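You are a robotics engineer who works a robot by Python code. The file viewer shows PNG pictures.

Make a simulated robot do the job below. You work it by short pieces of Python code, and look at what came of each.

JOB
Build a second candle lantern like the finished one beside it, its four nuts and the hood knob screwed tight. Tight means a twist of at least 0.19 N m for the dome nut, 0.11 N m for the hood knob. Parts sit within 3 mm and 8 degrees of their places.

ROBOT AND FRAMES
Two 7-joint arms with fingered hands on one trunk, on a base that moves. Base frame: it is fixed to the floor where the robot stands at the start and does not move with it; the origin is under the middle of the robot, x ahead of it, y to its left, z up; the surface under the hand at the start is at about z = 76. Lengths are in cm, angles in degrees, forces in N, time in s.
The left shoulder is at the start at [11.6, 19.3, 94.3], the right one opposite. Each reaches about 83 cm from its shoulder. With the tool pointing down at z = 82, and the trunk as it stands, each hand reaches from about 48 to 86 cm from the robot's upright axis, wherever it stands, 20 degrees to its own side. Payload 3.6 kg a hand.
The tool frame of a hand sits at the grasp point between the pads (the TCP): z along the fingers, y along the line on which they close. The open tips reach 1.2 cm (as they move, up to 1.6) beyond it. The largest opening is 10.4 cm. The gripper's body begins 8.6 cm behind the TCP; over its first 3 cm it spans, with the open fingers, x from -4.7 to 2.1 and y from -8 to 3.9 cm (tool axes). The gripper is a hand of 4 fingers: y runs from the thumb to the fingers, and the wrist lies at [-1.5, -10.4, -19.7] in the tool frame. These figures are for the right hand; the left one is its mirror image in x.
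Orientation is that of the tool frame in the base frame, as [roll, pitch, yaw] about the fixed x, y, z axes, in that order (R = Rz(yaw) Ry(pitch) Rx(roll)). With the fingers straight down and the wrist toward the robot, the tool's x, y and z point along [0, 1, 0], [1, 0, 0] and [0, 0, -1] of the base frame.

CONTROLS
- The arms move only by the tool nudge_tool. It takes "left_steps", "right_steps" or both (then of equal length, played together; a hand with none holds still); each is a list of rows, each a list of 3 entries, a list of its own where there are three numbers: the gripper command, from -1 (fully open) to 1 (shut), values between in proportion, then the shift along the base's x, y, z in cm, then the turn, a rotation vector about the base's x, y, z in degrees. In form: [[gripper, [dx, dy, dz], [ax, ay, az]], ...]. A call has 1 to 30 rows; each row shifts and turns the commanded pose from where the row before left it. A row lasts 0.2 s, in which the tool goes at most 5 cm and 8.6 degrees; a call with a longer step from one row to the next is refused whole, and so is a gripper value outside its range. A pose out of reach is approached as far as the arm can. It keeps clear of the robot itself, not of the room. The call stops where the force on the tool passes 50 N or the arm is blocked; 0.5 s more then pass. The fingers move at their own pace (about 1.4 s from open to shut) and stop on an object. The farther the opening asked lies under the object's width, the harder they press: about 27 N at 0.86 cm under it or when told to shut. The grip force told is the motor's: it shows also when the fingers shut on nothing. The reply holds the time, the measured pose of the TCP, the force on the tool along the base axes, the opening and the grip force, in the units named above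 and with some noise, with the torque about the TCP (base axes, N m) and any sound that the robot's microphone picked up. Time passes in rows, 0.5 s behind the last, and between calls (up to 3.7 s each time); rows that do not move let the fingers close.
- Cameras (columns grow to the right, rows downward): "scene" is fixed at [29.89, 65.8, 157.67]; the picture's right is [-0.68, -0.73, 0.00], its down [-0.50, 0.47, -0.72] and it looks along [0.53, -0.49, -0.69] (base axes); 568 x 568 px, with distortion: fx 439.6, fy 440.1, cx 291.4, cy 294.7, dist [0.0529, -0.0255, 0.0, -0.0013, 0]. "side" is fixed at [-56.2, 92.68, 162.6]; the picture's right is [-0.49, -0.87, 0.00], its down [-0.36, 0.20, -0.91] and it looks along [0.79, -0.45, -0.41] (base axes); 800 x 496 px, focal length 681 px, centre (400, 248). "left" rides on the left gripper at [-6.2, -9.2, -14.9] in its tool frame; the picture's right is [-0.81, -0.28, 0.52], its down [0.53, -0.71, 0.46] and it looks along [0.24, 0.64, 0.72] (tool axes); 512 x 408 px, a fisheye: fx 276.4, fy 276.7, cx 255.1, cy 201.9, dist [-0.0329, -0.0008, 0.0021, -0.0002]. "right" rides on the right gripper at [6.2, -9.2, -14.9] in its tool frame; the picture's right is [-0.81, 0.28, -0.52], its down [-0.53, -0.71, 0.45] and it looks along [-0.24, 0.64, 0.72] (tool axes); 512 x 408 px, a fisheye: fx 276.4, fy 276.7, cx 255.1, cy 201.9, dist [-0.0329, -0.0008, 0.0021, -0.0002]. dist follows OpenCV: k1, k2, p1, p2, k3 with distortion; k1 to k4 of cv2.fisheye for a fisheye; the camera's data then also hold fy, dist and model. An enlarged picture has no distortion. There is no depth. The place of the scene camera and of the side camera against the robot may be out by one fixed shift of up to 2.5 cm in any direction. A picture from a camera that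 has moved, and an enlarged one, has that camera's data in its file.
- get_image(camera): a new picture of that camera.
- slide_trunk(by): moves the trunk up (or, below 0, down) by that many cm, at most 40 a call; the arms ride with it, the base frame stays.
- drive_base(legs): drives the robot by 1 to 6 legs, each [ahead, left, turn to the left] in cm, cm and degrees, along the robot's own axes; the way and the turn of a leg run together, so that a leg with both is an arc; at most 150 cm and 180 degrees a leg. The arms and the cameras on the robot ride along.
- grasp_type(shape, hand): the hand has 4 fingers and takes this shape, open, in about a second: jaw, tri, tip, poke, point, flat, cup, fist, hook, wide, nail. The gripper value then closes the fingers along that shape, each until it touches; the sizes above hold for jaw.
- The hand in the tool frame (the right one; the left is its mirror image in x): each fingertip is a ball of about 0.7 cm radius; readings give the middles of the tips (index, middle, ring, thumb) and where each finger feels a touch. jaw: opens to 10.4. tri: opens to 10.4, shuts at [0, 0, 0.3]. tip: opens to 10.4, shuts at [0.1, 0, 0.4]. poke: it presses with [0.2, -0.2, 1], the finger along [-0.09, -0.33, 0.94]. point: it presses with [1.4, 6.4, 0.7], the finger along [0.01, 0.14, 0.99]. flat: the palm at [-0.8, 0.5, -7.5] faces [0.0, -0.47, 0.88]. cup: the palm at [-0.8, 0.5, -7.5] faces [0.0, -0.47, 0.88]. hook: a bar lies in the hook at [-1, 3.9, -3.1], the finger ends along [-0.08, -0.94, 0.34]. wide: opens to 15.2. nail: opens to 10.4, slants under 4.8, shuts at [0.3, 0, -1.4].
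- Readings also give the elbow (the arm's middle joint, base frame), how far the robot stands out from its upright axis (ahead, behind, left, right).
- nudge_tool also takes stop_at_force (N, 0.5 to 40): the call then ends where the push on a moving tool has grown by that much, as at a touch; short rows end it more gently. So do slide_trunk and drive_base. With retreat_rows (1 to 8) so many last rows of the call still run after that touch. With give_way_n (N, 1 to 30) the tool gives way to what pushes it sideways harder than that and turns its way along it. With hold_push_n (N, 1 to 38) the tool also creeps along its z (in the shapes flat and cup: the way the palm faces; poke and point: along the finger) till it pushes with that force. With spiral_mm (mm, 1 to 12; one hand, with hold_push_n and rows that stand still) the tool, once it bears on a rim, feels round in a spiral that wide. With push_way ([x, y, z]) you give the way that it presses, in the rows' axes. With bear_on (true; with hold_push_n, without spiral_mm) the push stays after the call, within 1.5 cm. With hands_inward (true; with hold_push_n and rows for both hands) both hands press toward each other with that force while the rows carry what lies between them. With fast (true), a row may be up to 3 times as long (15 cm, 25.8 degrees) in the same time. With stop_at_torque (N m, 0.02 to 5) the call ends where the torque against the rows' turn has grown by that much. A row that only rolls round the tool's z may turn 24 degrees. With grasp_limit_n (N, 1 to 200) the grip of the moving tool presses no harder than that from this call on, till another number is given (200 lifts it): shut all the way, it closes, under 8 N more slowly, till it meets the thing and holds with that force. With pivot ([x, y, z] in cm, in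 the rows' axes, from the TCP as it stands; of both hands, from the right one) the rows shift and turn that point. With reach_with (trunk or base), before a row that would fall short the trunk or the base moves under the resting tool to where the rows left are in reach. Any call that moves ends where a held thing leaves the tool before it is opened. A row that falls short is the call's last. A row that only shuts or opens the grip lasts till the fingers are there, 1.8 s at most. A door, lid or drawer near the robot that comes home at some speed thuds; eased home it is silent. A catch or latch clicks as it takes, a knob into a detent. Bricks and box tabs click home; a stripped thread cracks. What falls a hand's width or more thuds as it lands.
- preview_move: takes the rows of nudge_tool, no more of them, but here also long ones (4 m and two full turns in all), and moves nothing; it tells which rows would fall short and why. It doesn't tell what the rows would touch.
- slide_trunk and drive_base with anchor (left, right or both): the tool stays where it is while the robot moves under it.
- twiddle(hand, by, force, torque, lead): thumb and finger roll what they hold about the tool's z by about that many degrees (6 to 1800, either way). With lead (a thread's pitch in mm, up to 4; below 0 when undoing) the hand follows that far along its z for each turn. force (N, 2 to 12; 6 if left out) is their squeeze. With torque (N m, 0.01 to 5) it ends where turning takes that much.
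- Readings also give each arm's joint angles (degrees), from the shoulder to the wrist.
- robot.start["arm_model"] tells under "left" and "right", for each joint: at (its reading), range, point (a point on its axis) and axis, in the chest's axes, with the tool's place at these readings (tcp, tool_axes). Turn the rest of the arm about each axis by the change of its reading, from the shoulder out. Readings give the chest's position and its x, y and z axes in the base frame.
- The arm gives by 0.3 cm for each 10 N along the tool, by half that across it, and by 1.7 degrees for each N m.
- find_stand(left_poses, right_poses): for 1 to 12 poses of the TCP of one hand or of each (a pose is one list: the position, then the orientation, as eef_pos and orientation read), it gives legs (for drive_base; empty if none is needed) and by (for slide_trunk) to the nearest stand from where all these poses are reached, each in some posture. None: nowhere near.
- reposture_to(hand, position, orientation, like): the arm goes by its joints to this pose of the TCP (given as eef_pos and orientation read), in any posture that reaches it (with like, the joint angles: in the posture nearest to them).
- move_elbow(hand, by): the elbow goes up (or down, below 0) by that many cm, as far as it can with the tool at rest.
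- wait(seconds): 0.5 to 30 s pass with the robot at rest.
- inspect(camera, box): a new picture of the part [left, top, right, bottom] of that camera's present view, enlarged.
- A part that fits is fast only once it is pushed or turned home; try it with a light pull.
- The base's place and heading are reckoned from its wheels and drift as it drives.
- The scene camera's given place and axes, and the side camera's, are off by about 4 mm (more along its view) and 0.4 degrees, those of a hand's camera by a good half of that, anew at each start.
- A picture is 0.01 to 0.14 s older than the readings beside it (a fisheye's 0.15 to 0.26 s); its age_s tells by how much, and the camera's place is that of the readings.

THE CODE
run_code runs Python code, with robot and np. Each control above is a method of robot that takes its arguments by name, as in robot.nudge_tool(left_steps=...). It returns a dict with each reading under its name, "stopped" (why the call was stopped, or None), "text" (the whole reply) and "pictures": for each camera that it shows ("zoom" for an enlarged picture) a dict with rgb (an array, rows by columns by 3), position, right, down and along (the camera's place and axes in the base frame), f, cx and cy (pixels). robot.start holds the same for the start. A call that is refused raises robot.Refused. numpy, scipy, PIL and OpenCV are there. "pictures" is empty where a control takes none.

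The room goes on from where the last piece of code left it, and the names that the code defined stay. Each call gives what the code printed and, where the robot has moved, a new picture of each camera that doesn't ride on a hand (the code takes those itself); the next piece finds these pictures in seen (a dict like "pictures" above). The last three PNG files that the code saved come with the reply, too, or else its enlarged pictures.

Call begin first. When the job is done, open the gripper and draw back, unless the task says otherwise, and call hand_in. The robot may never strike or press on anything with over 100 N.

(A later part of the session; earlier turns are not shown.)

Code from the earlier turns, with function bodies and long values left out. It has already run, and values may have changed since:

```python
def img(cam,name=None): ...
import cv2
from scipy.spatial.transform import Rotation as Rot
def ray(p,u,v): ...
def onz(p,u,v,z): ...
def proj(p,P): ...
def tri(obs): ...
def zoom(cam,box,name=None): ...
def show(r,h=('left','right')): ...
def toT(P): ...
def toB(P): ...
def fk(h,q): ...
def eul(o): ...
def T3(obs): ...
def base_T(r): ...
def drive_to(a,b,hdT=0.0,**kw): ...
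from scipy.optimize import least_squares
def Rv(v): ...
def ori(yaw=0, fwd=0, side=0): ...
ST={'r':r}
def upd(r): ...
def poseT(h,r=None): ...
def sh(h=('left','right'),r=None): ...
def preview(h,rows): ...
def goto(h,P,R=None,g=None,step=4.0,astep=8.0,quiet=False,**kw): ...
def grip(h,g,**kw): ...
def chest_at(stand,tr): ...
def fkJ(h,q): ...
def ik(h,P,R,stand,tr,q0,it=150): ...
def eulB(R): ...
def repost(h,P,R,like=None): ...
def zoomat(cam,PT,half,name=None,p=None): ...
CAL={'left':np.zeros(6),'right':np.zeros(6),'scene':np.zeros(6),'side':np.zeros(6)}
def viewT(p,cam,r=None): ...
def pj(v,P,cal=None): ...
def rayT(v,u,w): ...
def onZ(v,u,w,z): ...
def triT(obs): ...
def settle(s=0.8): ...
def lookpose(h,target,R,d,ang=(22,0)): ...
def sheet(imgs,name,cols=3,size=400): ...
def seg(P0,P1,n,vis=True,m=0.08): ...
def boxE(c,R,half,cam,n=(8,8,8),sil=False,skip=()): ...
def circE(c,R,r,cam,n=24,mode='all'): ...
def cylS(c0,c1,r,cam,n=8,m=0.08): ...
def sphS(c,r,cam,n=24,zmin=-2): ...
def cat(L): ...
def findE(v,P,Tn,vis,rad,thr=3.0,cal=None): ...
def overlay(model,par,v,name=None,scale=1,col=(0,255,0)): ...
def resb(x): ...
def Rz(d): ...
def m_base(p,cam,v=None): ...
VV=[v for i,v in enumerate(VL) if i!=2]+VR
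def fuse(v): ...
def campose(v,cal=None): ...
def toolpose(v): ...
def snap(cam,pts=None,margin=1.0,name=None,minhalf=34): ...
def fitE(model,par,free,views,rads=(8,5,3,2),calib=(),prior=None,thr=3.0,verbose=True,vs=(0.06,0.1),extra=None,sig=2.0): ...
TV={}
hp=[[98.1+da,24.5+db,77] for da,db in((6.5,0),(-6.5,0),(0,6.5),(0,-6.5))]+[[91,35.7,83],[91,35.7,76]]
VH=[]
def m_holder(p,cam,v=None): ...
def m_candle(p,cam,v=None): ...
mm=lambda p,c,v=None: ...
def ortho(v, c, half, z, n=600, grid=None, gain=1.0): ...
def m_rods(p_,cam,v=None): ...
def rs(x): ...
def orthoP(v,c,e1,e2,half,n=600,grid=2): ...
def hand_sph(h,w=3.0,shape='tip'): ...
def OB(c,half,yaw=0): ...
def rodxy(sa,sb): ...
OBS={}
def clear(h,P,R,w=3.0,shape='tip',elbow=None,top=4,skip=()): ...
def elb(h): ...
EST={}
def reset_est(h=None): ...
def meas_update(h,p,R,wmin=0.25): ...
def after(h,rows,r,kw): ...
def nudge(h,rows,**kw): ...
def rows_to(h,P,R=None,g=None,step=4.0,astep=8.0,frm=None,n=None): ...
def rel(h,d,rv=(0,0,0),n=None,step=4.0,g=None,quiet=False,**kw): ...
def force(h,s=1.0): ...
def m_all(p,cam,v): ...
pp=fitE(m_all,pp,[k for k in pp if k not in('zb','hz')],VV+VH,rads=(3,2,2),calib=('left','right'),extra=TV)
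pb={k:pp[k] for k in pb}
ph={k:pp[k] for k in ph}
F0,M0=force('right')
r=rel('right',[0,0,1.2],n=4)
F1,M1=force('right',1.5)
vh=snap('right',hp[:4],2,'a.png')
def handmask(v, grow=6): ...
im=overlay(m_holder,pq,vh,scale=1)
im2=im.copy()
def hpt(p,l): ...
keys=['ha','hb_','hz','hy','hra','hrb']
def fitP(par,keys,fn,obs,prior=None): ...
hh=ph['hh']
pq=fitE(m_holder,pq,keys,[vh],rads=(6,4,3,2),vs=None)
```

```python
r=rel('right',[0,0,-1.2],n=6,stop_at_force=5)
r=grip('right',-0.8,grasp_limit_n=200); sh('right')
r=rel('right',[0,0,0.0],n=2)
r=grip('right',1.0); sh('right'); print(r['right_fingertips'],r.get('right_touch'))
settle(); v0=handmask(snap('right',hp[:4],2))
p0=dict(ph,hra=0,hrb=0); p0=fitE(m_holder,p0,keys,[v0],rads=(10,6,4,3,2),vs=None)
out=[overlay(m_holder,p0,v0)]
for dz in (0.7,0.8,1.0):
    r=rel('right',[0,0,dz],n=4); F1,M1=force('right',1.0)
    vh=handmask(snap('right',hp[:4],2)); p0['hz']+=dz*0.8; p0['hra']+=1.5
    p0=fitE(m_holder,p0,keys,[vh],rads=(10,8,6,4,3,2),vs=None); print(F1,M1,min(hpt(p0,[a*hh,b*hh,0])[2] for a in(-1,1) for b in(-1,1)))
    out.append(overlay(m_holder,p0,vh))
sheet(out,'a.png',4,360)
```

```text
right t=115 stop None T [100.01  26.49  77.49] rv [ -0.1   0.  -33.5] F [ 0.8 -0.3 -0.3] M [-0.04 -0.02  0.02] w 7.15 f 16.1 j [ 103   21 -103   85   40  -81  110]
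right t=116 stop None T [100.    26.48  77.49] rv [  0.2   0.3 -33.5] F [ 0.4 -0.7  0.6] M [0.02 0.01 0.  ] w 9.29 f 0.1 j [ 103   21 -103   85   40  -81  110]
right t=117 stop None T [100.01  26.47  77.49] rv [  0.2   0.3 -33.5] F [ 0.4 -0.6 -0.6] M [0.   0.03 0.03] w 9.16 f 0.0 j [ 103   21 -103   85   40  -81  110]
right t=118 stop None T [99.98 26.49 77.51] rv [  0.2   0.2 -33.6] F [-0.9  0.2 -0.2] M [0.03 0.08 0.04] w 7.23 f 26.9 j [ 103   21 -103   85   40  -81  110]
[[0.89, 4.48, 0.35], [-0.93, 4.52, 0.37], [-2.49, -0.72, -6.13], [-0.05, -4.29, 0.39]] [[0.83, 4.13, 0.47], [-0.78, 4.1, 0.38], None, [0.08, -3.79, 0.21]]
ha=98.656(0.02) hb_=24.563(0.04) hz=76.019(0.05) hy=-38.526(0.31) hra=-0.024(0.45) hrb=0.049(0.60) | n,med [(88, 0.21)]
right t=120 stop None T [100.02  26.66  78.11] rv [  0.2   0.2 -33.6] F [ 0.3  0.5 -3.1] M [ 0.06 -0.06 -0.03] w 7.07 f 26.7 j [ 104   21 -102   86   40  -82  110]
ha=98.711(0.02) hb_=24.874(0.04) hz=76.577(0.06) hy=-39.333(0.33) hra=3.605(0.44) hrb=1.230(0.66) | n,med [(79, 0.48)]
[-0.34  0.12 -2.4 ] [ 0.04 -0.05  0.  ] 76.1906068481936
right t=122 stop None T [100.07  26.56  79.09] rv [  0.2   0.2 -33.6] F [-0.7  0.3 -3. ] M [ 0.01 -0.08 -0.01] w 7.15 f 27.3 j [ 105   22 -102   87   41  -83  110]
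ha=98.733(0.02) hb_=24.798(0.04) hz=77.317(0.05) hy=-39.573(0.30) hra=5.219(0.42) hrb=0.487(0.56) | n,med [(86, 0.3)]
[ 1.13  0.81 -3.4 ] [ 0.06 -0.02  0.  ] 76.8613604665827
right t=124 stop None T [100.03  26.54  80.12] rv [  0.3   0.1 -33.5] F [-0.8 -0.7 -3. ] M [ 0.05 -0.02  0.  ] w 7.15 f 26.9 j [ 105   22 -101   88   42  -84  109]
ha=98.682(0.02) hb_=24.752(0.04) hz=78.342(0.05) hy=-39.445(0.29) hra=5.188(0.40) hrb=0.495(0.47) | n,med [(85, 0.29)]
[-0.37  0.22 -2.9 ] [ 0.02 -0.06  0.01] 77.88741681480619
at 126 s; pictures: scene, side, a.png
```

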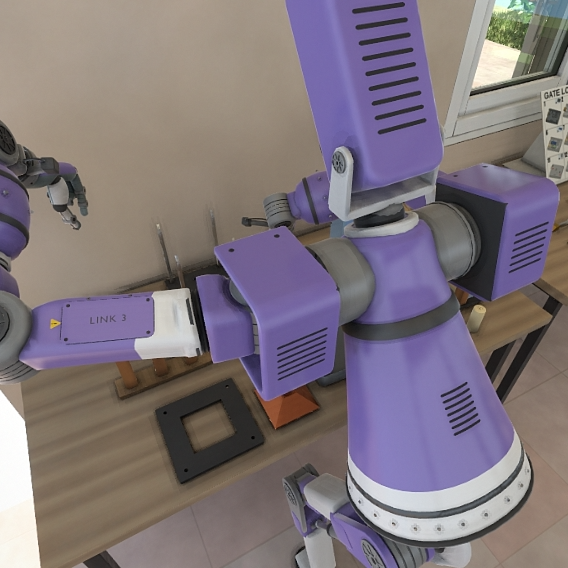

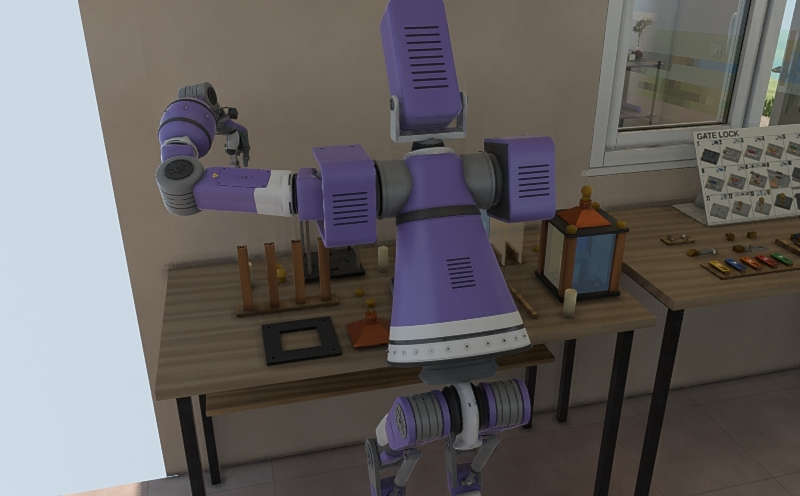

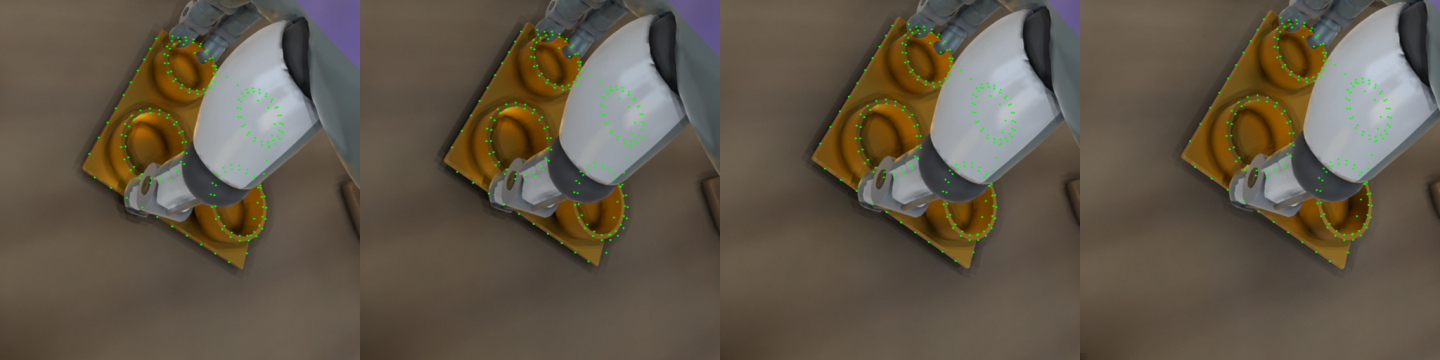

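```python
def inhand(v,c,R):
    P,Rt=toolpose(v); return Rt.T@(np.array(c)-P),Rt.T@R
def tool_for(ih,c,R):
    Rt=R@ih[1].T; return np.array(c,float)-Rt@ih[0],Rt
def hR(p): return Rz(p['hy'])@Rv([p['hra'],p['hrb'],0])
IH=inhand(vh,[p0['ha'],p0['hb_'],p0['hz']],hR(p0)); print(IH[0])
for tl in (0,2,5):
    P,R=tool_for(IH,[pb['a'],pb['b'],77.3],Rz(pb['yaw'])@Rv([tl,0,0]))
    e,q,el=ik('right',P,R,(41.3,35.2),22,ST['r']['right_joint angles']); print(tl,P,e,q,el,clear('right',P,R,9,'tri',el))
Pp,Rp=tool_for(IH,[pb['a'],pb['b'],77.3],Rz(pb['yaw'])@Rv([1.5,0,0]))
r=rel('right',[-2,0,22],step=2.0)
r=goto('right',[Pp[0],Pp[1],102],Rp,step=2,astep=4)
print(preview('right',rows_to('right',Pp,Rp,step=2))['text'])
r=goto('right',[Pp[0],Pp[1],92],Rp,step=1.5,stop_at_force=4)
print(elb('right'),clear('right',*poseT('right'),9,'tri',elb('right')))
v=snap('left',None,name='a.png')
```

```text
[-2.16 -0.08  1.73]
0 [97.3  52.12 78.84] 0.0 [ 103.  -12. -104.   59.   43.  -68.   80.] [ 77.  25. 107.] [(1.4, 'rodFL', 1), (1.5, 'rodBL', 26), (1.8, 'rodFR', 36), (5.1, 'wall', 30)]
2 [97.3  52.07 78.91] 0.0 [ 103.  -11. -104.   62.   43.  -67.   82.] [ 77.  25. 107.] [(1.7, 'rodBL', 26), (1.7, 'rodFL', 2), (1.9, 'rodFR', 36), (5.1, 'wall', 30)]
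5 [97.3  51.98 79.03] 0.01 [ 103.   -8. -104.   65.   42.  -65.   84.] [ 78.  23. 107.] [(1.7, 'rodFR', 36), (1.9, 'rodFL', 2), (2.0, 'rodBL', 26), (5.1, 'wall', 30)]
right t=128 stop None T [ 98.1   26.56 101.89] rv [ -0.1   0.1 -33.6] F [ 0.4  0.1 -1.8] M [ 0.05 -0.03  0.01] w 7.11 f 26.9 j [ 125   27  -88  100   60 -103  102]
right t=131 stop None T [ 97.17  52.12 102.04] rv [-3.8  0.1  6.4] F [-1.  -0.2 -3.1] M [ 0.08  0.01 -0.02] w 7.08 f 27.2 j [127  -8 -89  72  61 -85  73]
every row is in reach
right fingertips at the last pose, as now bent (base frame): [[111.6, 26.3, 78.5], [111.4, 24.6, 78.6], [106.5, 24.1, 85.6], [103.0, 26.7, 78.6]]
right t=136 stop None T [97.27 52.14 92.17] rv [-3.7 -0.1  6.2] F [-0.1 -0.3 -2.6] M [ 0.06 -0.03 -0.01] w 7.05 f 27.1 j [116  -8 -94  72  52 -80  78]
[ 79.09  23.06 114.51] [(1.6, 'rodBL', 26), (3.3, 'rodFL', 21), (5.1, 'wall', 30), (6.9, 'rodBR', 32)]
at 136 s; pictures: scene, side, a.png
```

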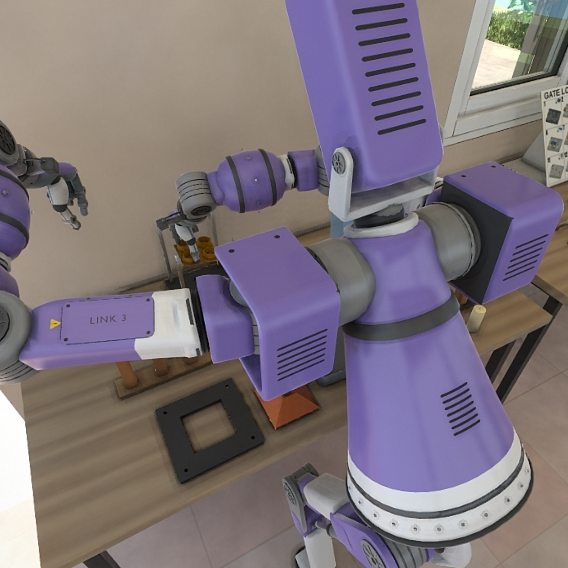

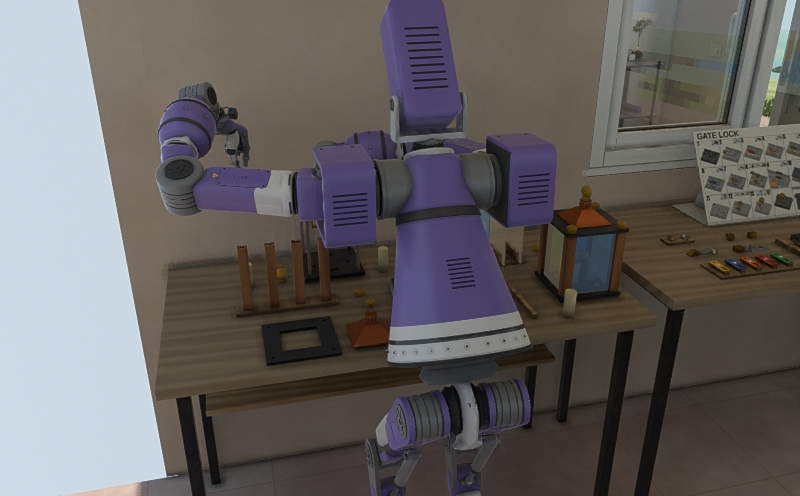

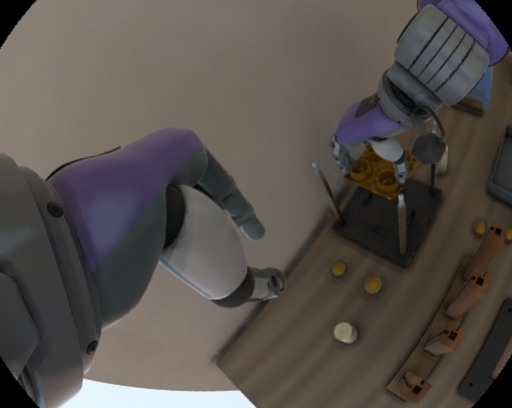

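```python
r=goto('right',[Pp[0],Pp[1],81.0],Rp,step=1.0,stop_at_force=3)
print(elb('right'),clear('right',*poseT('right'),9,'tri',elb('right')))
OBS['c3']=OB([91.1,74,79.6],[1.4,1.4,3.5])
P,R=[100,68,99],ori(-50,0,-15)
e,q,el=ik('left',P,R,(41.3,35.2),22,ST['r']['left_joint angles']); print(e,clear('left',P,R,3,'tip',el))
r=goto('left',P,R); settle()
lowpts=[[pb['a']+a,pb['b']+b,z] for a in(-8,8) for b in(-8,8) for z in(77,81)]
va=snap('left',lowpts,1); vb=handmask(snap('right',lowpts,0.5))
def held(h,ih,v=None):
    P,R=toolpose(v) if v is not None else EST[h][:2]
    return P+R@ih[0],R@ih[1]
c,R=held('right',IH,vb); rv=np.degrees(Rot.from_matrix(R).as_rotvec())
p1=dict(ph,ha=c[0],hb_=c[1],hz=c[2],hy=rv[2],hra=rv[0],hrb=rv[1]); p1.update(pb)
mm=lambda p,c,v=None:m_holder(p,c)+m_base(p,c)
p1=fitE(mm,p1,keys,[va,vb],rads=(8,5,3,2)); print(va['d'],vb['d'],c)
sheet([overlay(mm,p1,va),overlay(mm,p1,vb)],'a.png',2,600)
```

```text
right t=140 stop None T [97.3  52.14 80.96] rv [-3.5 -0.   6.8] F [-0.5 -0.4 -3.6] M [ 0.08 -0.02  0.02] w 6.99 f 26.7 j [ 99 -10 -93  64  36 -74  76]
[ 77.21  23.88 105.81] [(1.6, 'rodBL', 26), (1.6, 'rodFL', 1), (2.5, 'rodFR', 36), (5.1, 'wall', 30)]
0.0 [(4.0, 'wall', 12), (9.1, 'rodBL', 24), (13.4, 'rodFL', 24), (13.8, 'posts', 36)]
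left t=142 stop None T [100.07  68.12  98.8 ] rv [-14.3  -6.7 -49.5] F [ 0.  -1.2 -0.2] M [-0.01  0.07  0.04] w 2.64 f 0.0 j [103  62 -65  67 121 -70 -48]
ha=97.361(0.04) hb_=50.046(0.08) hz=79.611(0.10) hy=0.612(0.33) hra=0.365(0.53) hrb=-2.060(0.56) | n,med [(241, 0.47), (123, 0.32)]
[ 0.01 -0.03  0.02  0.06  0.01  0.02] [-0.05 -0.01  0.01 -0.02 -0.04  0.05] [97.47 49.84 79.42]
at 143 s; pictures: scene, side, a.png
```

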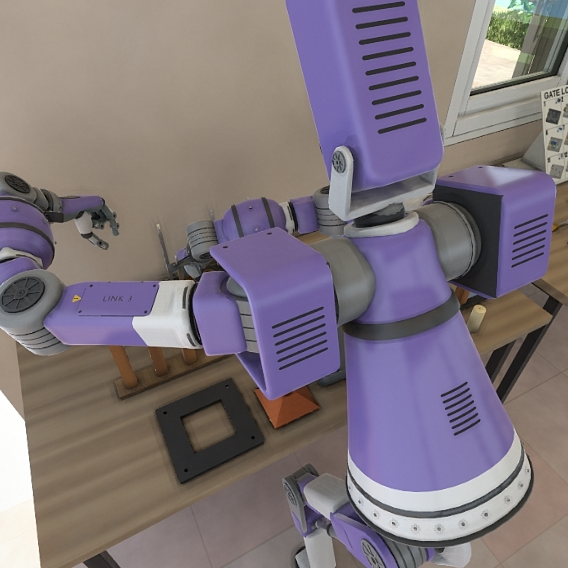

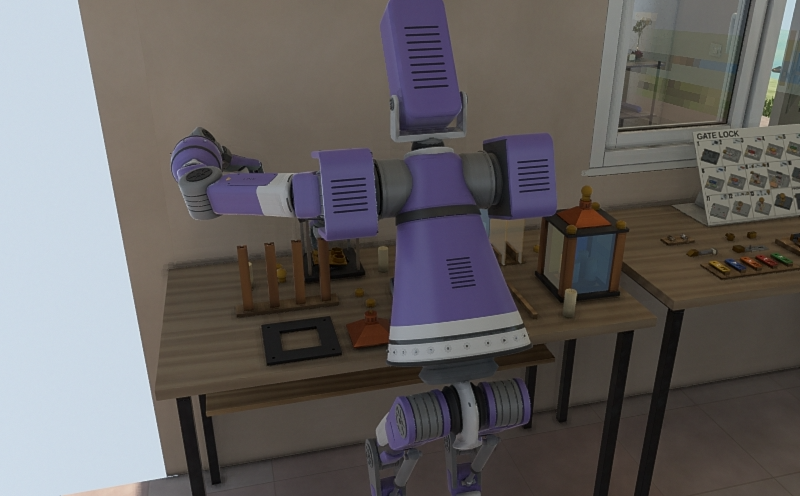

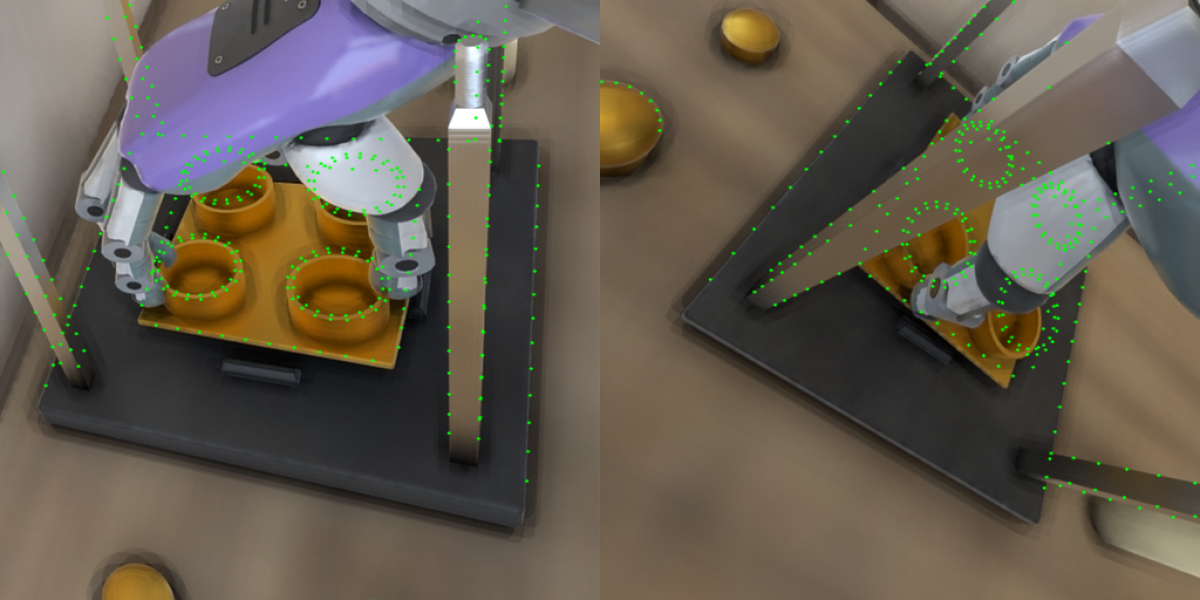

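```python
s=600/512
p1=fitP(p1,keys,hpt,[(va,[hh,hh,.2],139/s,321/s),(va,[-hh,hh,.2],394/s,362/s),(va,[-2.5,2.5,1.6],337/s,284/s),(vb,[-hh,-hh,.2],407/s,386/s),(vb,[hh,hh,.2],350/s,114/s)])
p1=fitE(mm,p1,keys,[va,vb],rads=(5,3,2))
sheet([overlay(mm,p1,va),overlay(mm,p1,vb)],'a.png',2,600)
print(np.array([hpt(p1,[a*hh,b*hh,0]) for a in(-1,1) for b in(-1,1)]))
```

```text
{'ha': 97.28, 'hb_': 50.08, 'hz': 78.82, 'hy': -0.64, 'hra': 7.82, 'hrb': 0.76} 1.4
ha=97.178(0.03) hb_=50.284(0.06) hz=79.208(0.08) hy=-2.053(0.23) hra=6.828(0.31) hrb=0.805(0.36) | n,med [(282, 0.24), (146, 0.27)]
[[ 92.43  45.89  78.73]
 [ 92.76  54.99  79.82]
 [101.59  45.57  78.6 ]
 [101.93  54.67  79.69]]
at 143 s; pictures: a.png
```

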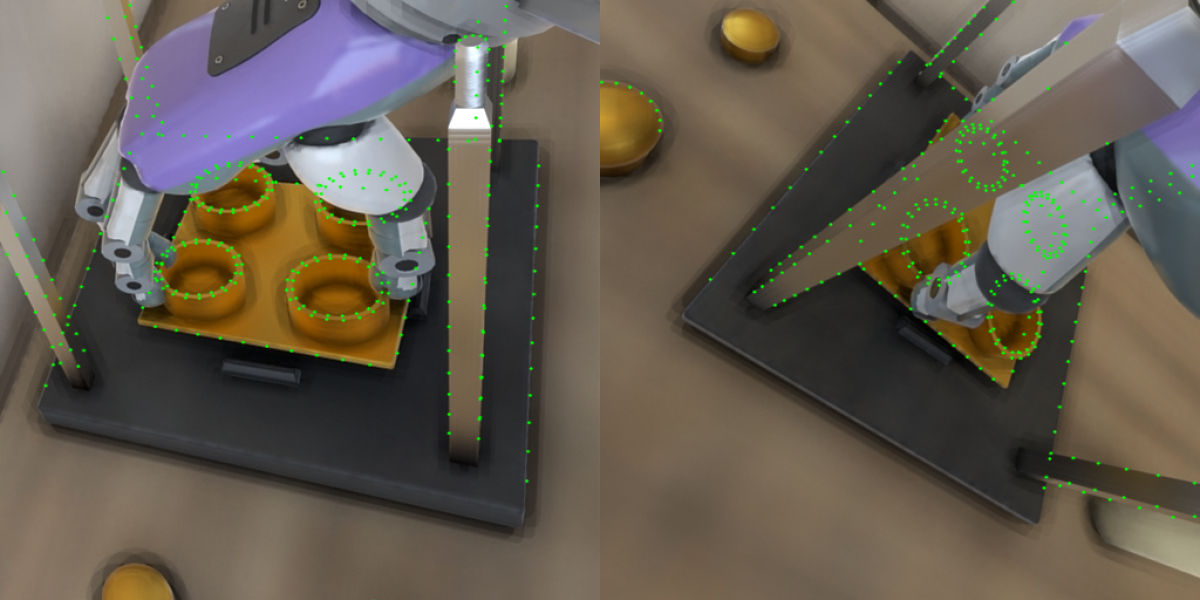

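```python
def about(h,c,rv,d=(0,0,0)):
    p,R=EST[h][:2]; Q=Rv(rv); return np.array(c)+Q@(p-np.array(c))+np.array(d),Q@R
P,R=about('right',[97.18,50.28,79.2],[0,0,2.6],[0.3,-0.33,-0.6])
r=goto('right',P,R,step=0.4)
r=rel('right',[0,0,-1.9],n=13,stop_at_force=6)
print(force('right'))
va=snap('left',lowpts,1); vb=handmask(snap('right',lowpts,0.5))
p1.update(ha=pb['a'],hb_=pb['b'],hz=77.25,hy=0.6,hra=0.5,hrb=0)
p1=fitE(mm,p1,keys,[va,vb],rads=(8,5,3,2))
sheet([overlay(mm,p1,va),overlay(mm,p1,vb)],'a.png',2,600)
```

```text
right t=143 stop None T [97.35 51.86 80.46] rv [-3.4 -0.2  9. ] F [-0.   0.5 -3. ] M [0.04 0.   0.01] w 6.99 f 27.1 j [ 99  -8 -94  65  35 -72  74]
right t=146 stop stopped in row 11 (right hand): the force on the tool changed by as much as was asked; the commanded pose now lies on the row's line, as far along as the tool got T [97.51 51.78 79.29] rv [-3.7 -0.1  9.1] F [ 0.6  1.5 -0.7] M [-0.05  0.08  0.03] w 6.99 f 26.7 j [ 98  -9 -94  63  35 -70  74]
(array([-0.06,  1.43, -1.4 ]), array([-0.06,  0.08, -0.02]))
ha=97.482(0.03) hb_=49.810(0.04) hz=77.671(0.06) hy=-0.059(0.26) hra=0.473(0.38) hrb=-0.105(0.43) | n,med [(266, 0.28), (177, 0.23)]
at 147 s; pictures: scene, side, a.png
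```

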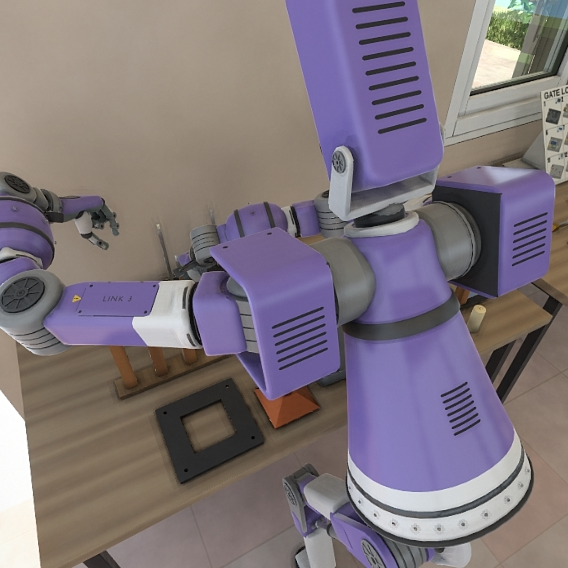

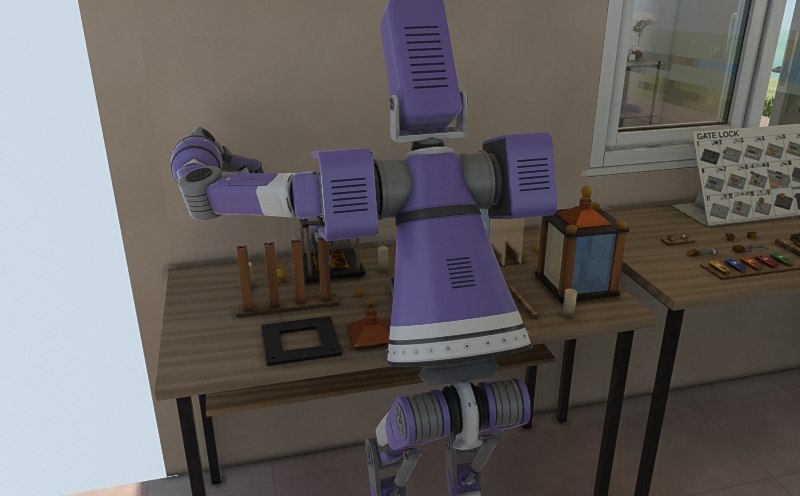

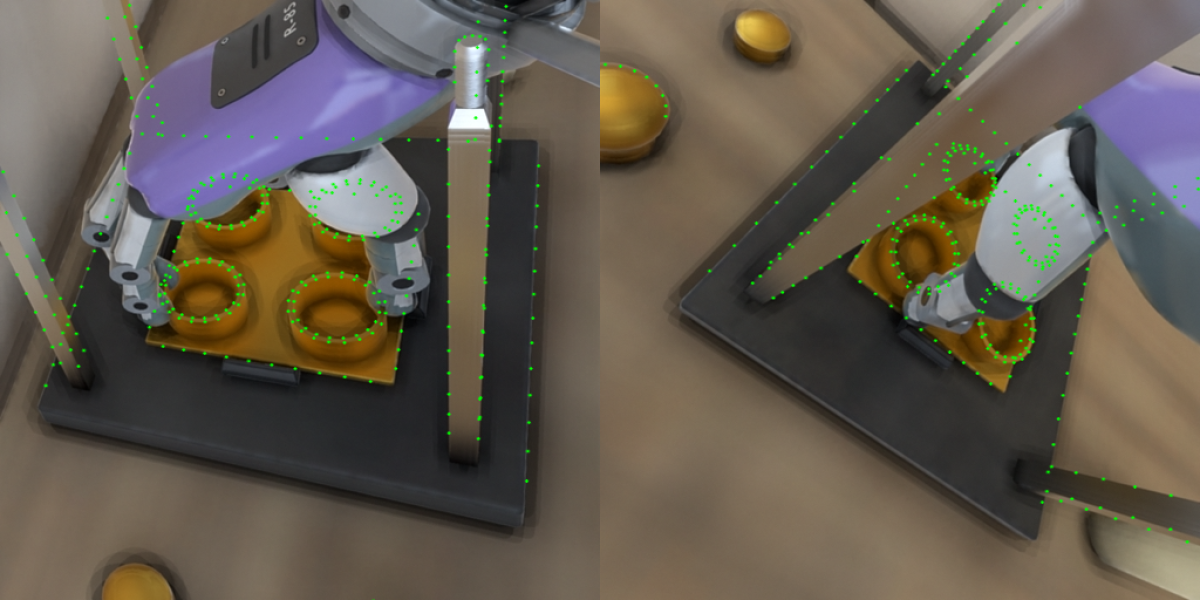

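```python
print(ST['r'].get('right_touch'))
r=rel('right',[0,0.08,0],rv=[0,0,0.5],n=1)
r=rel('right',[0,0,-0.5],n=6,stop_at_force=5); print(force('right'),ST['r'].get('right_touch'))
va=snap('left',lowpts,1); vb=handmask(snap('right',lowpts,0.5))
p1=fitE(mm,p1,keys,[va,vb],rads=(6,4,3,2))
r=grip('right',-0.75); sh('right'); print(r.get('right_touch')); settle()
va=snap('left',lowpts,1); vb=handmask(snap('right',lowpts,0.5))
p1=fitE(mm,p1,keys,[va,vb],rads=(6,4,3,2))
sheet([overlay(mm,p1,va),overlay(mm,p1,vb)],'a.png',2,600)
```

```text
[[0.62, 3.98, 0.45], [-0.64, 3.97, 0.4], None, [0.21, -3.75, 0.32]]
right t=147 stop None T [97.49 51.79 79.27] rv [-3.7 -0.   9.5] F [-0.3  0.7 -0.8] M [-0.06  0.07 -0.06] w 6.99 f 27.4 j [ 98  -9 -94  63  35 -70  73]
right t=149 stop stopped in row 5 (right hand): the force on the tool changed by as much as was asked; the commanded pose now lies on the row's line, as far along as the tool got T [97.47 51.92 79.32] rv [-3.7 -0.1  9.5] F [-0.3  0.9 -0.8] M [-0.01  0.01 -0.03] w 6.99 f 27.2 j [ 98  -9 -94  63  34 -70  73]
(array([ 0.72,  1.22, -2.2 ]), array([-0.02,  0.01, -0.02])) [[0.8, 4.02, 0.42], [-0.64, 3.93, 0.44], None, [0.14, -3.77, 0.27]]
ha=97.499(0.02) hb_=49.803(0.04) hz=77.628(0.06) hy=1.470(0.25) hra=0.289(0.37) hrb=-0.117(0.42) | n,med [(266, 0.29), (172, 0.27)]
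right t=151 stop None T [97.44 51.93 79.27] rv [-3.7 -0.1  9.5] F [ 0.5 -0.5  0.4] M [-0.02  0.03  0.  ] w 9.19 f 0.0 j [ 97  -9 -94  63  34 -70  73]
None
ha=97.539(0.02) hb_=49.833(0.04) hz=77.578(0.06) hy=0.752(0.26) hra=0.254(0.37) hrb=-0.104(0.40) | n,med [(262, 0.28), (181, 0.24)]
at 152 s; pictures: scene, side, a.png
```

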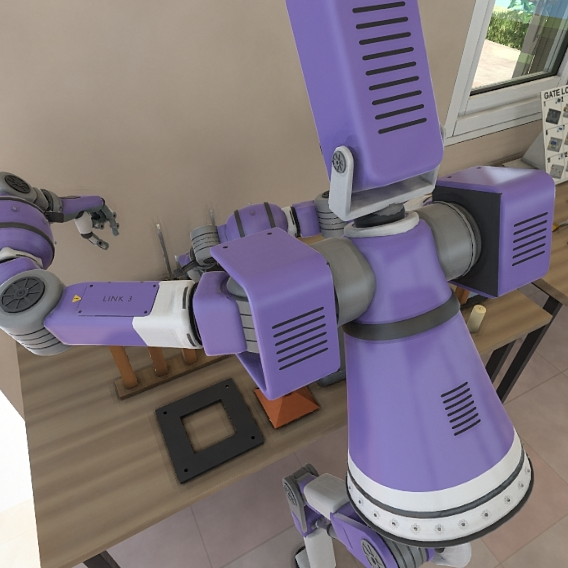

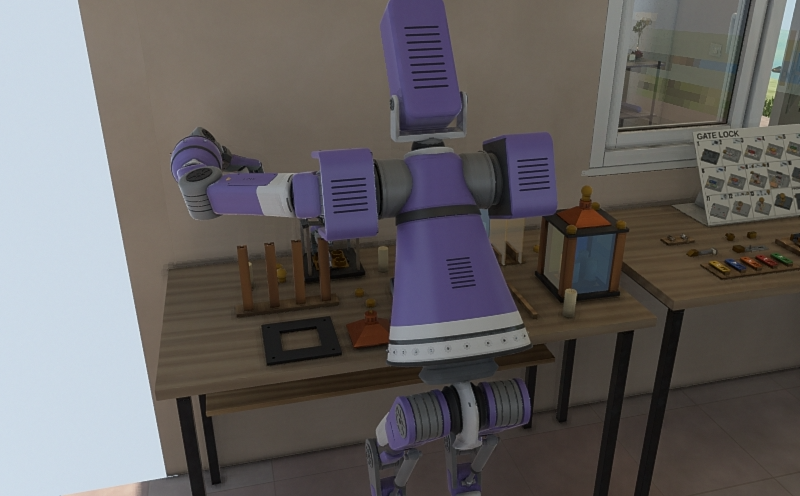

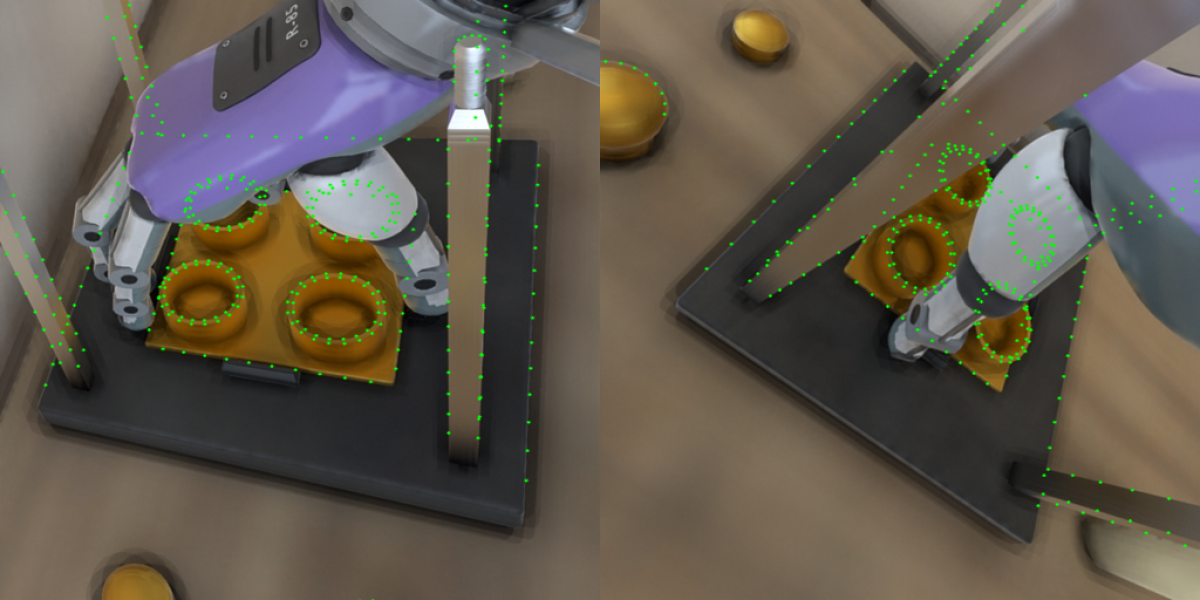

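```python
r=rel('right',[0,0,22],step=2.0,stop_at_force=4)
r=goto('right',[88,30,104],ori(20,0,0))
settle()
va=snap('left',[[pb['a']+a,pb['b']+b,77.5] for a in(-8.5,8.5) for b in(0,8.5)],0.5,'a.png')
vb=snap('right',[[pb['a']+a,pb['b']+b,77.5] for a in(-8.5,5) for b in(-8.5,5)],0.5,'b.png')
def m_plate(p,cam,v=None):
    R=Rz(p['yaw']); c=np.array([p['a'],p['b'],0]); L=[]
    for sa in(-1,1):
        for sb in(-1,1):
            q=c+R@[sa*p['s'],sb*p['s'],p['zf']+5]
            E=boxE(q,R,[p['hr'],p['hr'],5],cam,(4,4,0),skip=[(2,1)]); L+=E
    return L
c=np.array([pb['a'],pb['b'],77]); R=Rz(pb['yaw'])
im1=orthoP(va,c+R@[0,8.55,0],-R[:,0],[0,0,-1],3,500,0.5)
im2=orthoP(va,c+R@[-6.8,7.2,0],-R[:,0],[0,0,-1],3,500,0.5)
im3=orthoP(va,c+R@[0,5.25,0],-R[:,0],[0,0,-1],3,500,0.5)
sheet([np.clip(i*1.8,0,255).astype(np.uint8) for i in(im1,im2,im3)],'c.png',3,500)
```

```text
right t=161 stop None T [ 97.44  51.91 101.37] rv [-3.6 -0.1  9.7] F [-0.7  0.6  0.4] M [0.   0.   0.04] w 9.08 f 0.1 j [123  -7 -85  73  57 -86  69]
right t=163 stop None T [ 87.86  30.   103.86] rv [ 0.3 -0.7 20. ] F [-0.3  0.3 -0.7] M [-0.    0.01  0.01] w 9.08 f 0.0 j [121  42 -77 127  66 -84  65]
at 164 s; pictures: scene, side, a.png, b.png, c.png
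```

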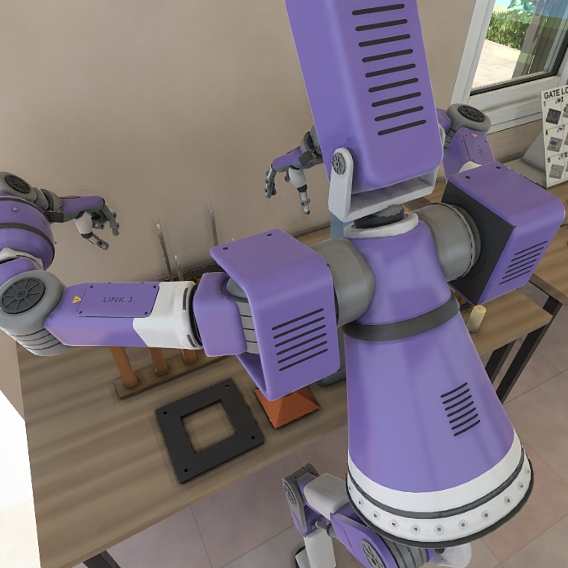

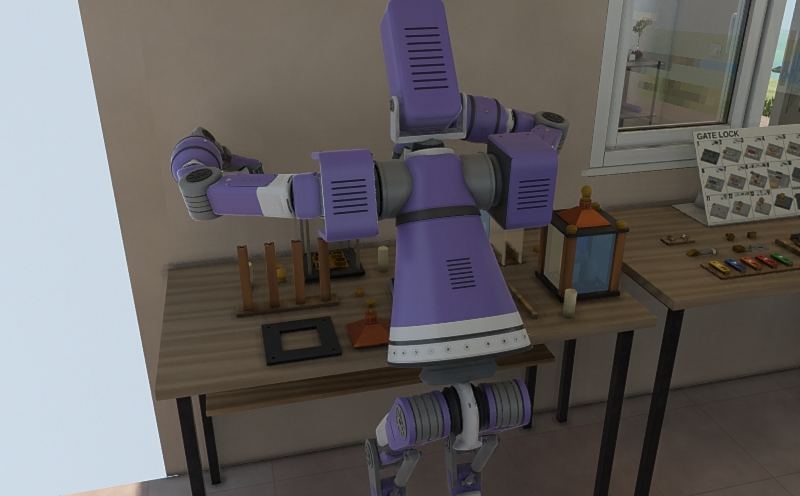

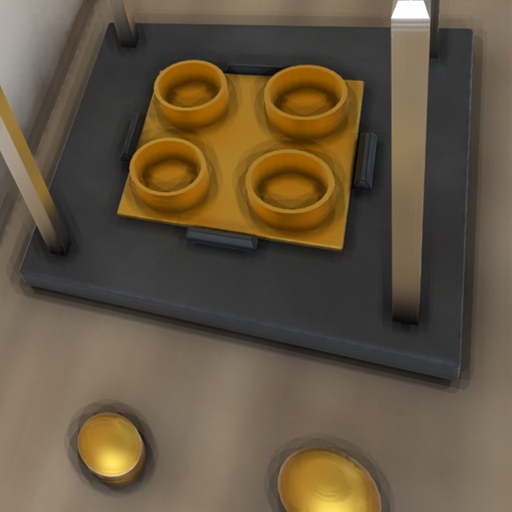

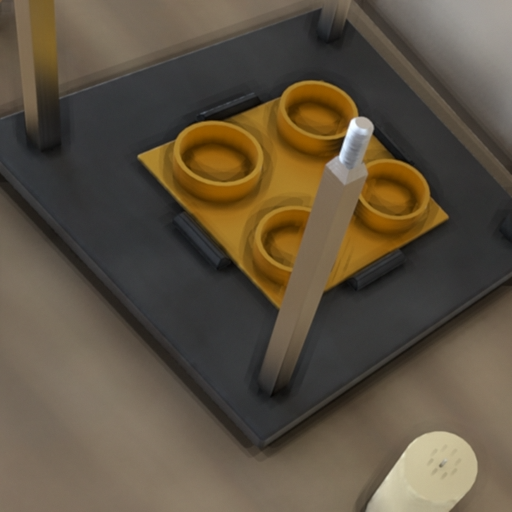

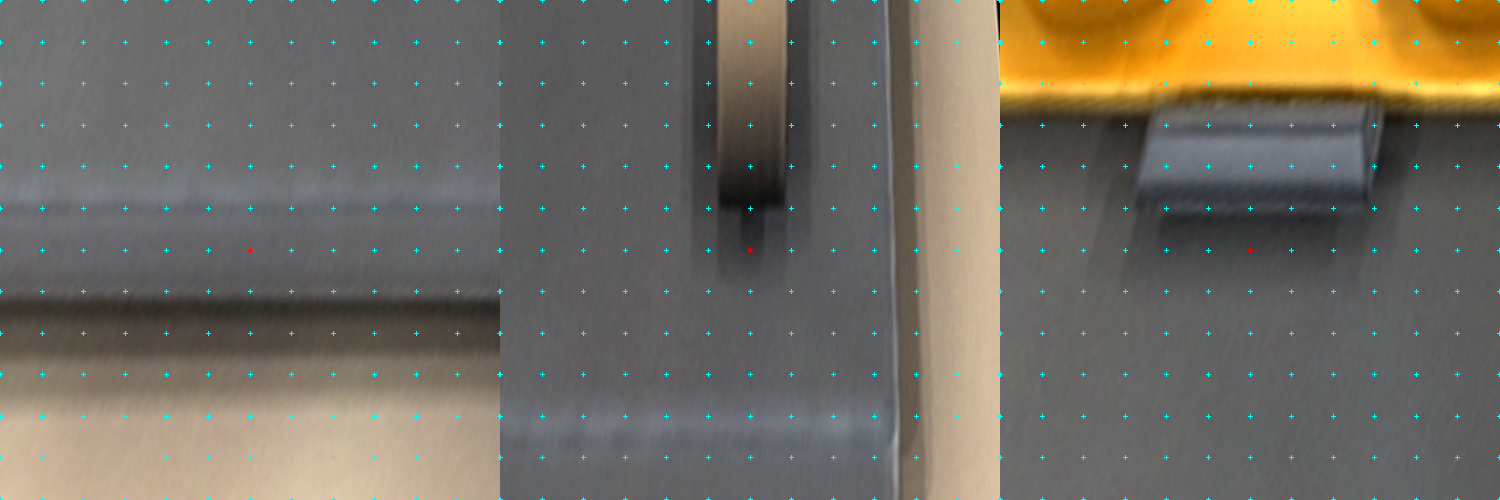

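```python
mm2=lambda p,c,v=None:m_holder(p,c)+m_base(p,c)
vc=snap('left',lowpts,1); vd=snap('right',lowpts,1)
p1.update(hra=0,hrb=0); p1=fitE(mm2,p1,['ha','hb_','hz','hy'],[vc,vd],rads=(5,3,2))
HOLD=dict(p1)
def cup(sa,sb): return hpt(HOLD,[sa*2.5,sb*2.5,0.2])
STAND=(41.3,35.2)
def chk(h,P,R,w=3.5,shape='tri',q=None,tr=22,skip=()):
    e,q,el=ik(h,P,R,STAND,tr,q if q is not None else ST['r'][h+'_joint angles']); return e,q.astype(int).tolist(),clear(h,np.array(P,float),R,w,shape,el,3,skip)
for h,(sa,sb) in(('left',(1,-1)),('left',(-1,-1)),('right',(1,1)),('right',(-1,1))):
    for yaw in(-20,-10,0,10,20):
        print(h,sa,sb,yaw,chk(h,cup(sa,sb)+[0,0,6.3],ori(yaw)))
for yaw in(-30,-15,0,15): print('c1',yaw,chk('left',[91.45,35.54,82.2],ori(yaw),5,skip=('c1',)))
```

```text
ha=97.532(0.01) hb_=49.823(0.02) hz=77.617(0.03) hy=0.565(0.15) | n,med [(337, 0.18), (329, 0.17)]
left 1 -1 -20 (0.0, [99, 43, -86, 97, 50, -54, 44], [(1.1, 'rodBR', 27), (2.9, 'rodFR', 0), (3.4, 'rodFL', 4)])
left 1 -1 -10 (0.01, [99, 42, -85, 99, 44, -61, 57], [(1.6, 'rodBR', 27), (2.5, 'rodFR', 0), (3.9, 'rodFL', 4)])
left 1 -1 0 (0.0, [98, 40, -85, 99, 39, -68, 68], [(2.1, 'rodFR', 2), (2.2, 'rodBR', 26), (4.1, 'rodFL', 36)])
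left 1 -1 10 (0.0, [98, 37, -85, 99, 37, -76, 78], [(1.9, 'rodFR', 1), (2.8, 'rodBR', 20), (4.2, 'rodFL', 36)])
left 1 -1 20 (0.0, [98, 34, -84, 97, 35, -83, 87], [(1.2, 'rodFR', 4), (3.1, 'rodBR', 19), (4.4, 'rodBL', 12)])
left -1 -1 -20 (0.0, [96, 49, -84, 110, 45, -58, 51], [(2.3, 'rodFL', 4), (2.8, 'rodFR', 7), (3.6, 'posts', 37)])
left -1 -1 -10 (0.0, [95, 47, -84, 111, 39, -66, 63], [(2.3, 'rodFR', 17), (3.4, 'rodFL', 4), (3.6, 'posts', 37)])
left -1 -1 0 (0.0, [95, 44, -84, 112, 35, -74, 73], [(1.6, 'rodFR', 17), (3.6, 'posts', 37), (4.0, 'rodFL', 9)])
left -1 -1 10 (0.0, [95, 41, -84, 111, 34, -82, 83], [(0.9, 'rodFR', 17), (3.2, 'posts', 37), (4.8, 'rodFL', 9)])
left -1 -1 20 (0.0, [95, 38, -84, 110, 33, -89, 92], [(0.3, 'rodFR', 17), (3.2, 'posts', 37), (5.0, 'rodFL', 10)])
right 1 1 -20 (0.0, [103, -21, -93, 44, 41, -81, 92], [(1.1, 'rodFL', 4), (3.1, 'rodBL', 19), (4.3, 'rodBR', 12)])
right 1 1 -10 (0.0, [104, -16, -93, 52, 41, -77, 86], [(1.9, 'rodFL', 1), (2.8, 'rodBL', 20), (3.9, 'rodFR', 36)])
right 1 1 0 (0.0, [104, -11, -93, 58, 41, -72, 79], [(2.1, 'rodFL', 1), (2.3, 'rodBL', 26), (3.8, 'rodFR', 36)])
right 1 1 10 (0.0, [104, -8, -92, 62, 43, -67, 70], [(1.7, 'rodBL', 27), (2.5, 'rodFL', 2), (3.6, 'rodFR', 36)])
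right 1 1 20 (0.01, [104, -5, -92, 64, 45, -61, 60], [(1.2, 'rodBL', 27), (2.8, 'rodFL', 0), (3.4, 'rodFR', 4)])
right -1 1 -20 (0.01, [103, -15, -94, 63, 41, -90, 102], [(0.2, 'rodFL', 17), (5.1, 'rodFR', 10), (5.9, 'rodBL', 27)])
right -1 1 -10 (0.01, [103, -11, -95, 69, 40, -85, 95], [(0.8, 'rodFL', 17), (4.8, 'rodFR', 10), (5.5, 'rodBL', 27)])
right -1 1 0 (0.0, [103, -8, -94, 73, 39, -80, 88], [(1.4, 'rodFL', 17), (4.2, 'rodFR', 9), (5.1, 'rodBL', 27)])
right -1 1 10 (0.01, [103, -4, -94, 76, 40, -74, 79], [(2.2, 'rodFL', 17), (3.5, 'rodFR', 4), (5.0, 'rodBL', 27)])
right -1 1 20 (0.0, [103, -1, -94, 78, 41, -68, 70], [(2.5, 'rodFR', 4), (2.7, 'rodFL', 7), (5.0, 'rodBL', 27)])
c1 -30 (0.0, [93, 33, -86, 109, 38, -63, 53], [(0.8, 'rodFR', 9), (1.2, 'posts', 37), (6.5, 'rodFL', 37)])
c1 -15 (0.0, [92, 30, -86, 110, 31, -75, 70], [(0.8, 'posts', 37), (1.9, 'rodFR', 9), (6.9, 'rodFL', 37)])
c1 0 (0.0, [91, 26, -86, 109, 28, -86, 83], [(1.5, 'posts', 37), (2.3, 'rodFR', 10), (7.9, 'rodFL', 37)])
c1 15 (0.01, [91, 21, -85, 106, 27, -97, 96], [(1.6, 'posts', 38), (2.4, 'rodFR', 11), (8.9, 'rodFL', 38)])
at 164 s; pictures: 290_zoom.png, 292_zoom.png
```

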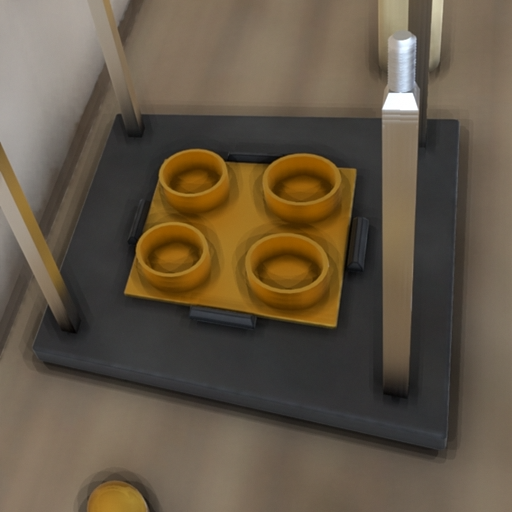

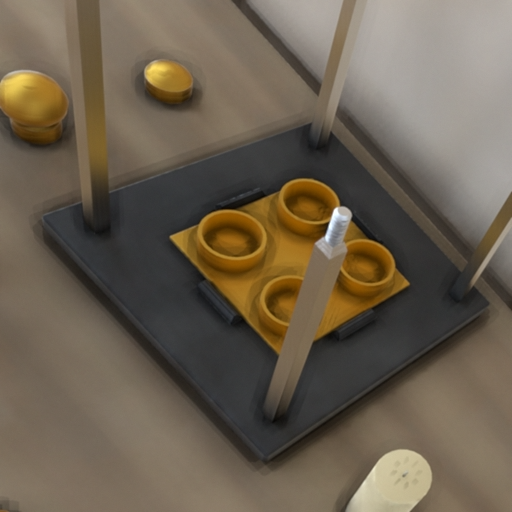

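```python
for h,(sa,sb) in(('right',(1,-1)),('right',(-1,-1))):
    for yaw in(-40,-30,-20,-10):
        print(h,sa,sb,yaw,chk(h,cup(sa,sb)+[0,0,6.6],ori(yaw)))
for yaw in(0,15,30,45): print('c1',yaw,chk('right',[91.45,35.54,82.4],ori(yaw),5,skip=('c1',)))
for yaw in(-30,0,30,60): print('c2',yaw,chk('right',[101.3,2.2,82.4],ori(yaw),5))
for yaw in(-60,-30,0,30): print('c3',yaw,chk('left',[91.1,74,82.4],ori(yaw),5,skip=('c3',)))
for yaw in(-30,0,30,60): print('c4',yaw,chk('right',[53.7,-3.3,82.4],ori(yaw),5))
```

```text
right 1 -1 -40 (0.0, [104, -18, -92, 45, 43, -92, 106], [(0.9, 'rodBR', 31), (3.8, 'rodFL', 6), (4.0, 'rodFR', 9)])
right 1 -1 -30 (0.0, [104, -13, -92, 54, 41, -89, 101], [(0.8, 'rodBR', 31), (3.4, 'rodFR', 9), (3.8, 'rodFL', 2)])
right 1 -1 -20 (0.0, [104, -9, -93, 62, 41, -85, 95], [(1.0, 'rodBR', 12), (2.5, 'rodFR', 4), (2.9, 'rodFL', 0)])
right 1 -1 -10 (0.0, [104, -5, -93, 67, 40, -80, 88], [(0.4, 'rodBR', 12), (1.6, 'rodFR', 4), (2.6, 'rodFL', 0)])
right -1 -1 -40 (0.0, [103, -13, -93, 64, 43, -101, 116], [(1.0, 'rodFR', 10), (2.4, 'rodFL', 1), (5.0, 'rodBR', 27)])
right -1 -1 -30 (0.0, [103, -9, -93, 71, 41, -97, 110], [(0.7, 'rodFR', 10), (2.7, 'rodFL', 2), (5.0, 'rodBR', 27)])
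right -1 -1 -20 (0.0, [103, -5, -94, 76, 40, -93, 103], [(0.5, 'rodFR', 10), (3.2, 'rodFL', 0), (5.1, 'rodBR', 31)])
right -1 -1 -10 (0.0, [104, -1, -94, 81, 39, -87, 96], [(-0.1, 'rodFR', 9), (4.2, 'rodFL', 0), (5.0, 'rodBR', 31)])
c1 0 (0.01, [100, 24, -95, 109, 33, -83, 91], [(4.7, 'rodFR', 18), (6.5, 'panes', 38), (7.3, 'model', 40)])
c1 15 (0.0, [99, 29, -94, 110, 34, -72, 76], [(4.8, 'rodFR', 19), (5.4, 'panes', 37), (5.7, 'model', 40)])
c1 30 (0.0, [99, 32, -93, 109, 39, -60, 59], [(4.5, 'rodFR', 20), (4.7, 'panes', 37), (5.7, 'model', 40)])
c1 45 (0.01, [100, 34, -93, 106, 50, -50, 38], [(3.5, 'rodFR', 26), (4.1, 'panes', 37), (4.8, 'modeltop', 40)])
c2 -30 (0.0, [99, 56, -88, 91, 41, -65, 79], [(-2.3, 'modeltop', 40), (-1.5, 'panes', 9), (2.6, 'model', 37)])
c2 0 (0.0, [98, 61, -87, 88, 56, -44, 41], [(-1.8, 'modeltop', 39), (-0.9, 'panes', 4), (2.0, 'model', 37)])
c2 30 (0.0, [98, 60, -84, 76, 95, -40, -20], [(-2.0, 'modeltop', 39), (-0.8, 'panes', 4), (2.6, 'model', 37)])
c2 60 (0.0, [96, 50, -77, 54, 116, -61, -69], [(-1.9, 'modeltop', 40), (0.9, 'panes', 4), (2.8, 'wall', 12)])
c3 -60 (0.0, [85, 72, -71, 77, 119, -58, -70], [(4.1, 'posts', 0), (12.4, 'rodFL', 26), (13.0, 'wall', 12)])
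c3 -30 (0.01, [86, 80, -78, 94, 98, -36, -25], [(2.2, 'posts', 0), (13.0, 'wall', 12), (13.8, 'rodFL', 26)])
c3 0 (0.0, [88, 81, -82, 106, 54, -39, 41], [(3.1, 'posts', 0), (12.5, 'rodFL', 0), (13.3, 'wall', 26)])
c3 30 (0.0, [88, 76, -82, 111, 37, -63, 81], [(3.4, 'posts', 6), (6.4, 'rodFL', 0), (13.4, 'wall', 26)])
c4 -30 (2.98, [93, 144, -137, 142, -33, -20, 111], [(0.8, 'model', 26), (9.2, 'modeltop', 20), (24.5, 'panes', 26)])
c4 0 (0.01, [91, 145, -129, 141, 11, -4, 48], [(0.7, 'model', 30), (8.3, 'modeltop', 12), (24.4, 'panes', 26)])
c4 30 (0.0, [101, 145, -123, 133, 121, -29, -80], [(0.4, 'model', 12), (8.2, 'modeltop', 12), (24.1, 'panes', 12)])
c4 60 (0.0, [107, 138, -119, 127, 119, -52, -97], [(0.8, 'model', 12), (8.2, 'modeltop', 10), (24.1, 'panes', 12)])
at 164 s; pictures: none, as the robot has not moved
```

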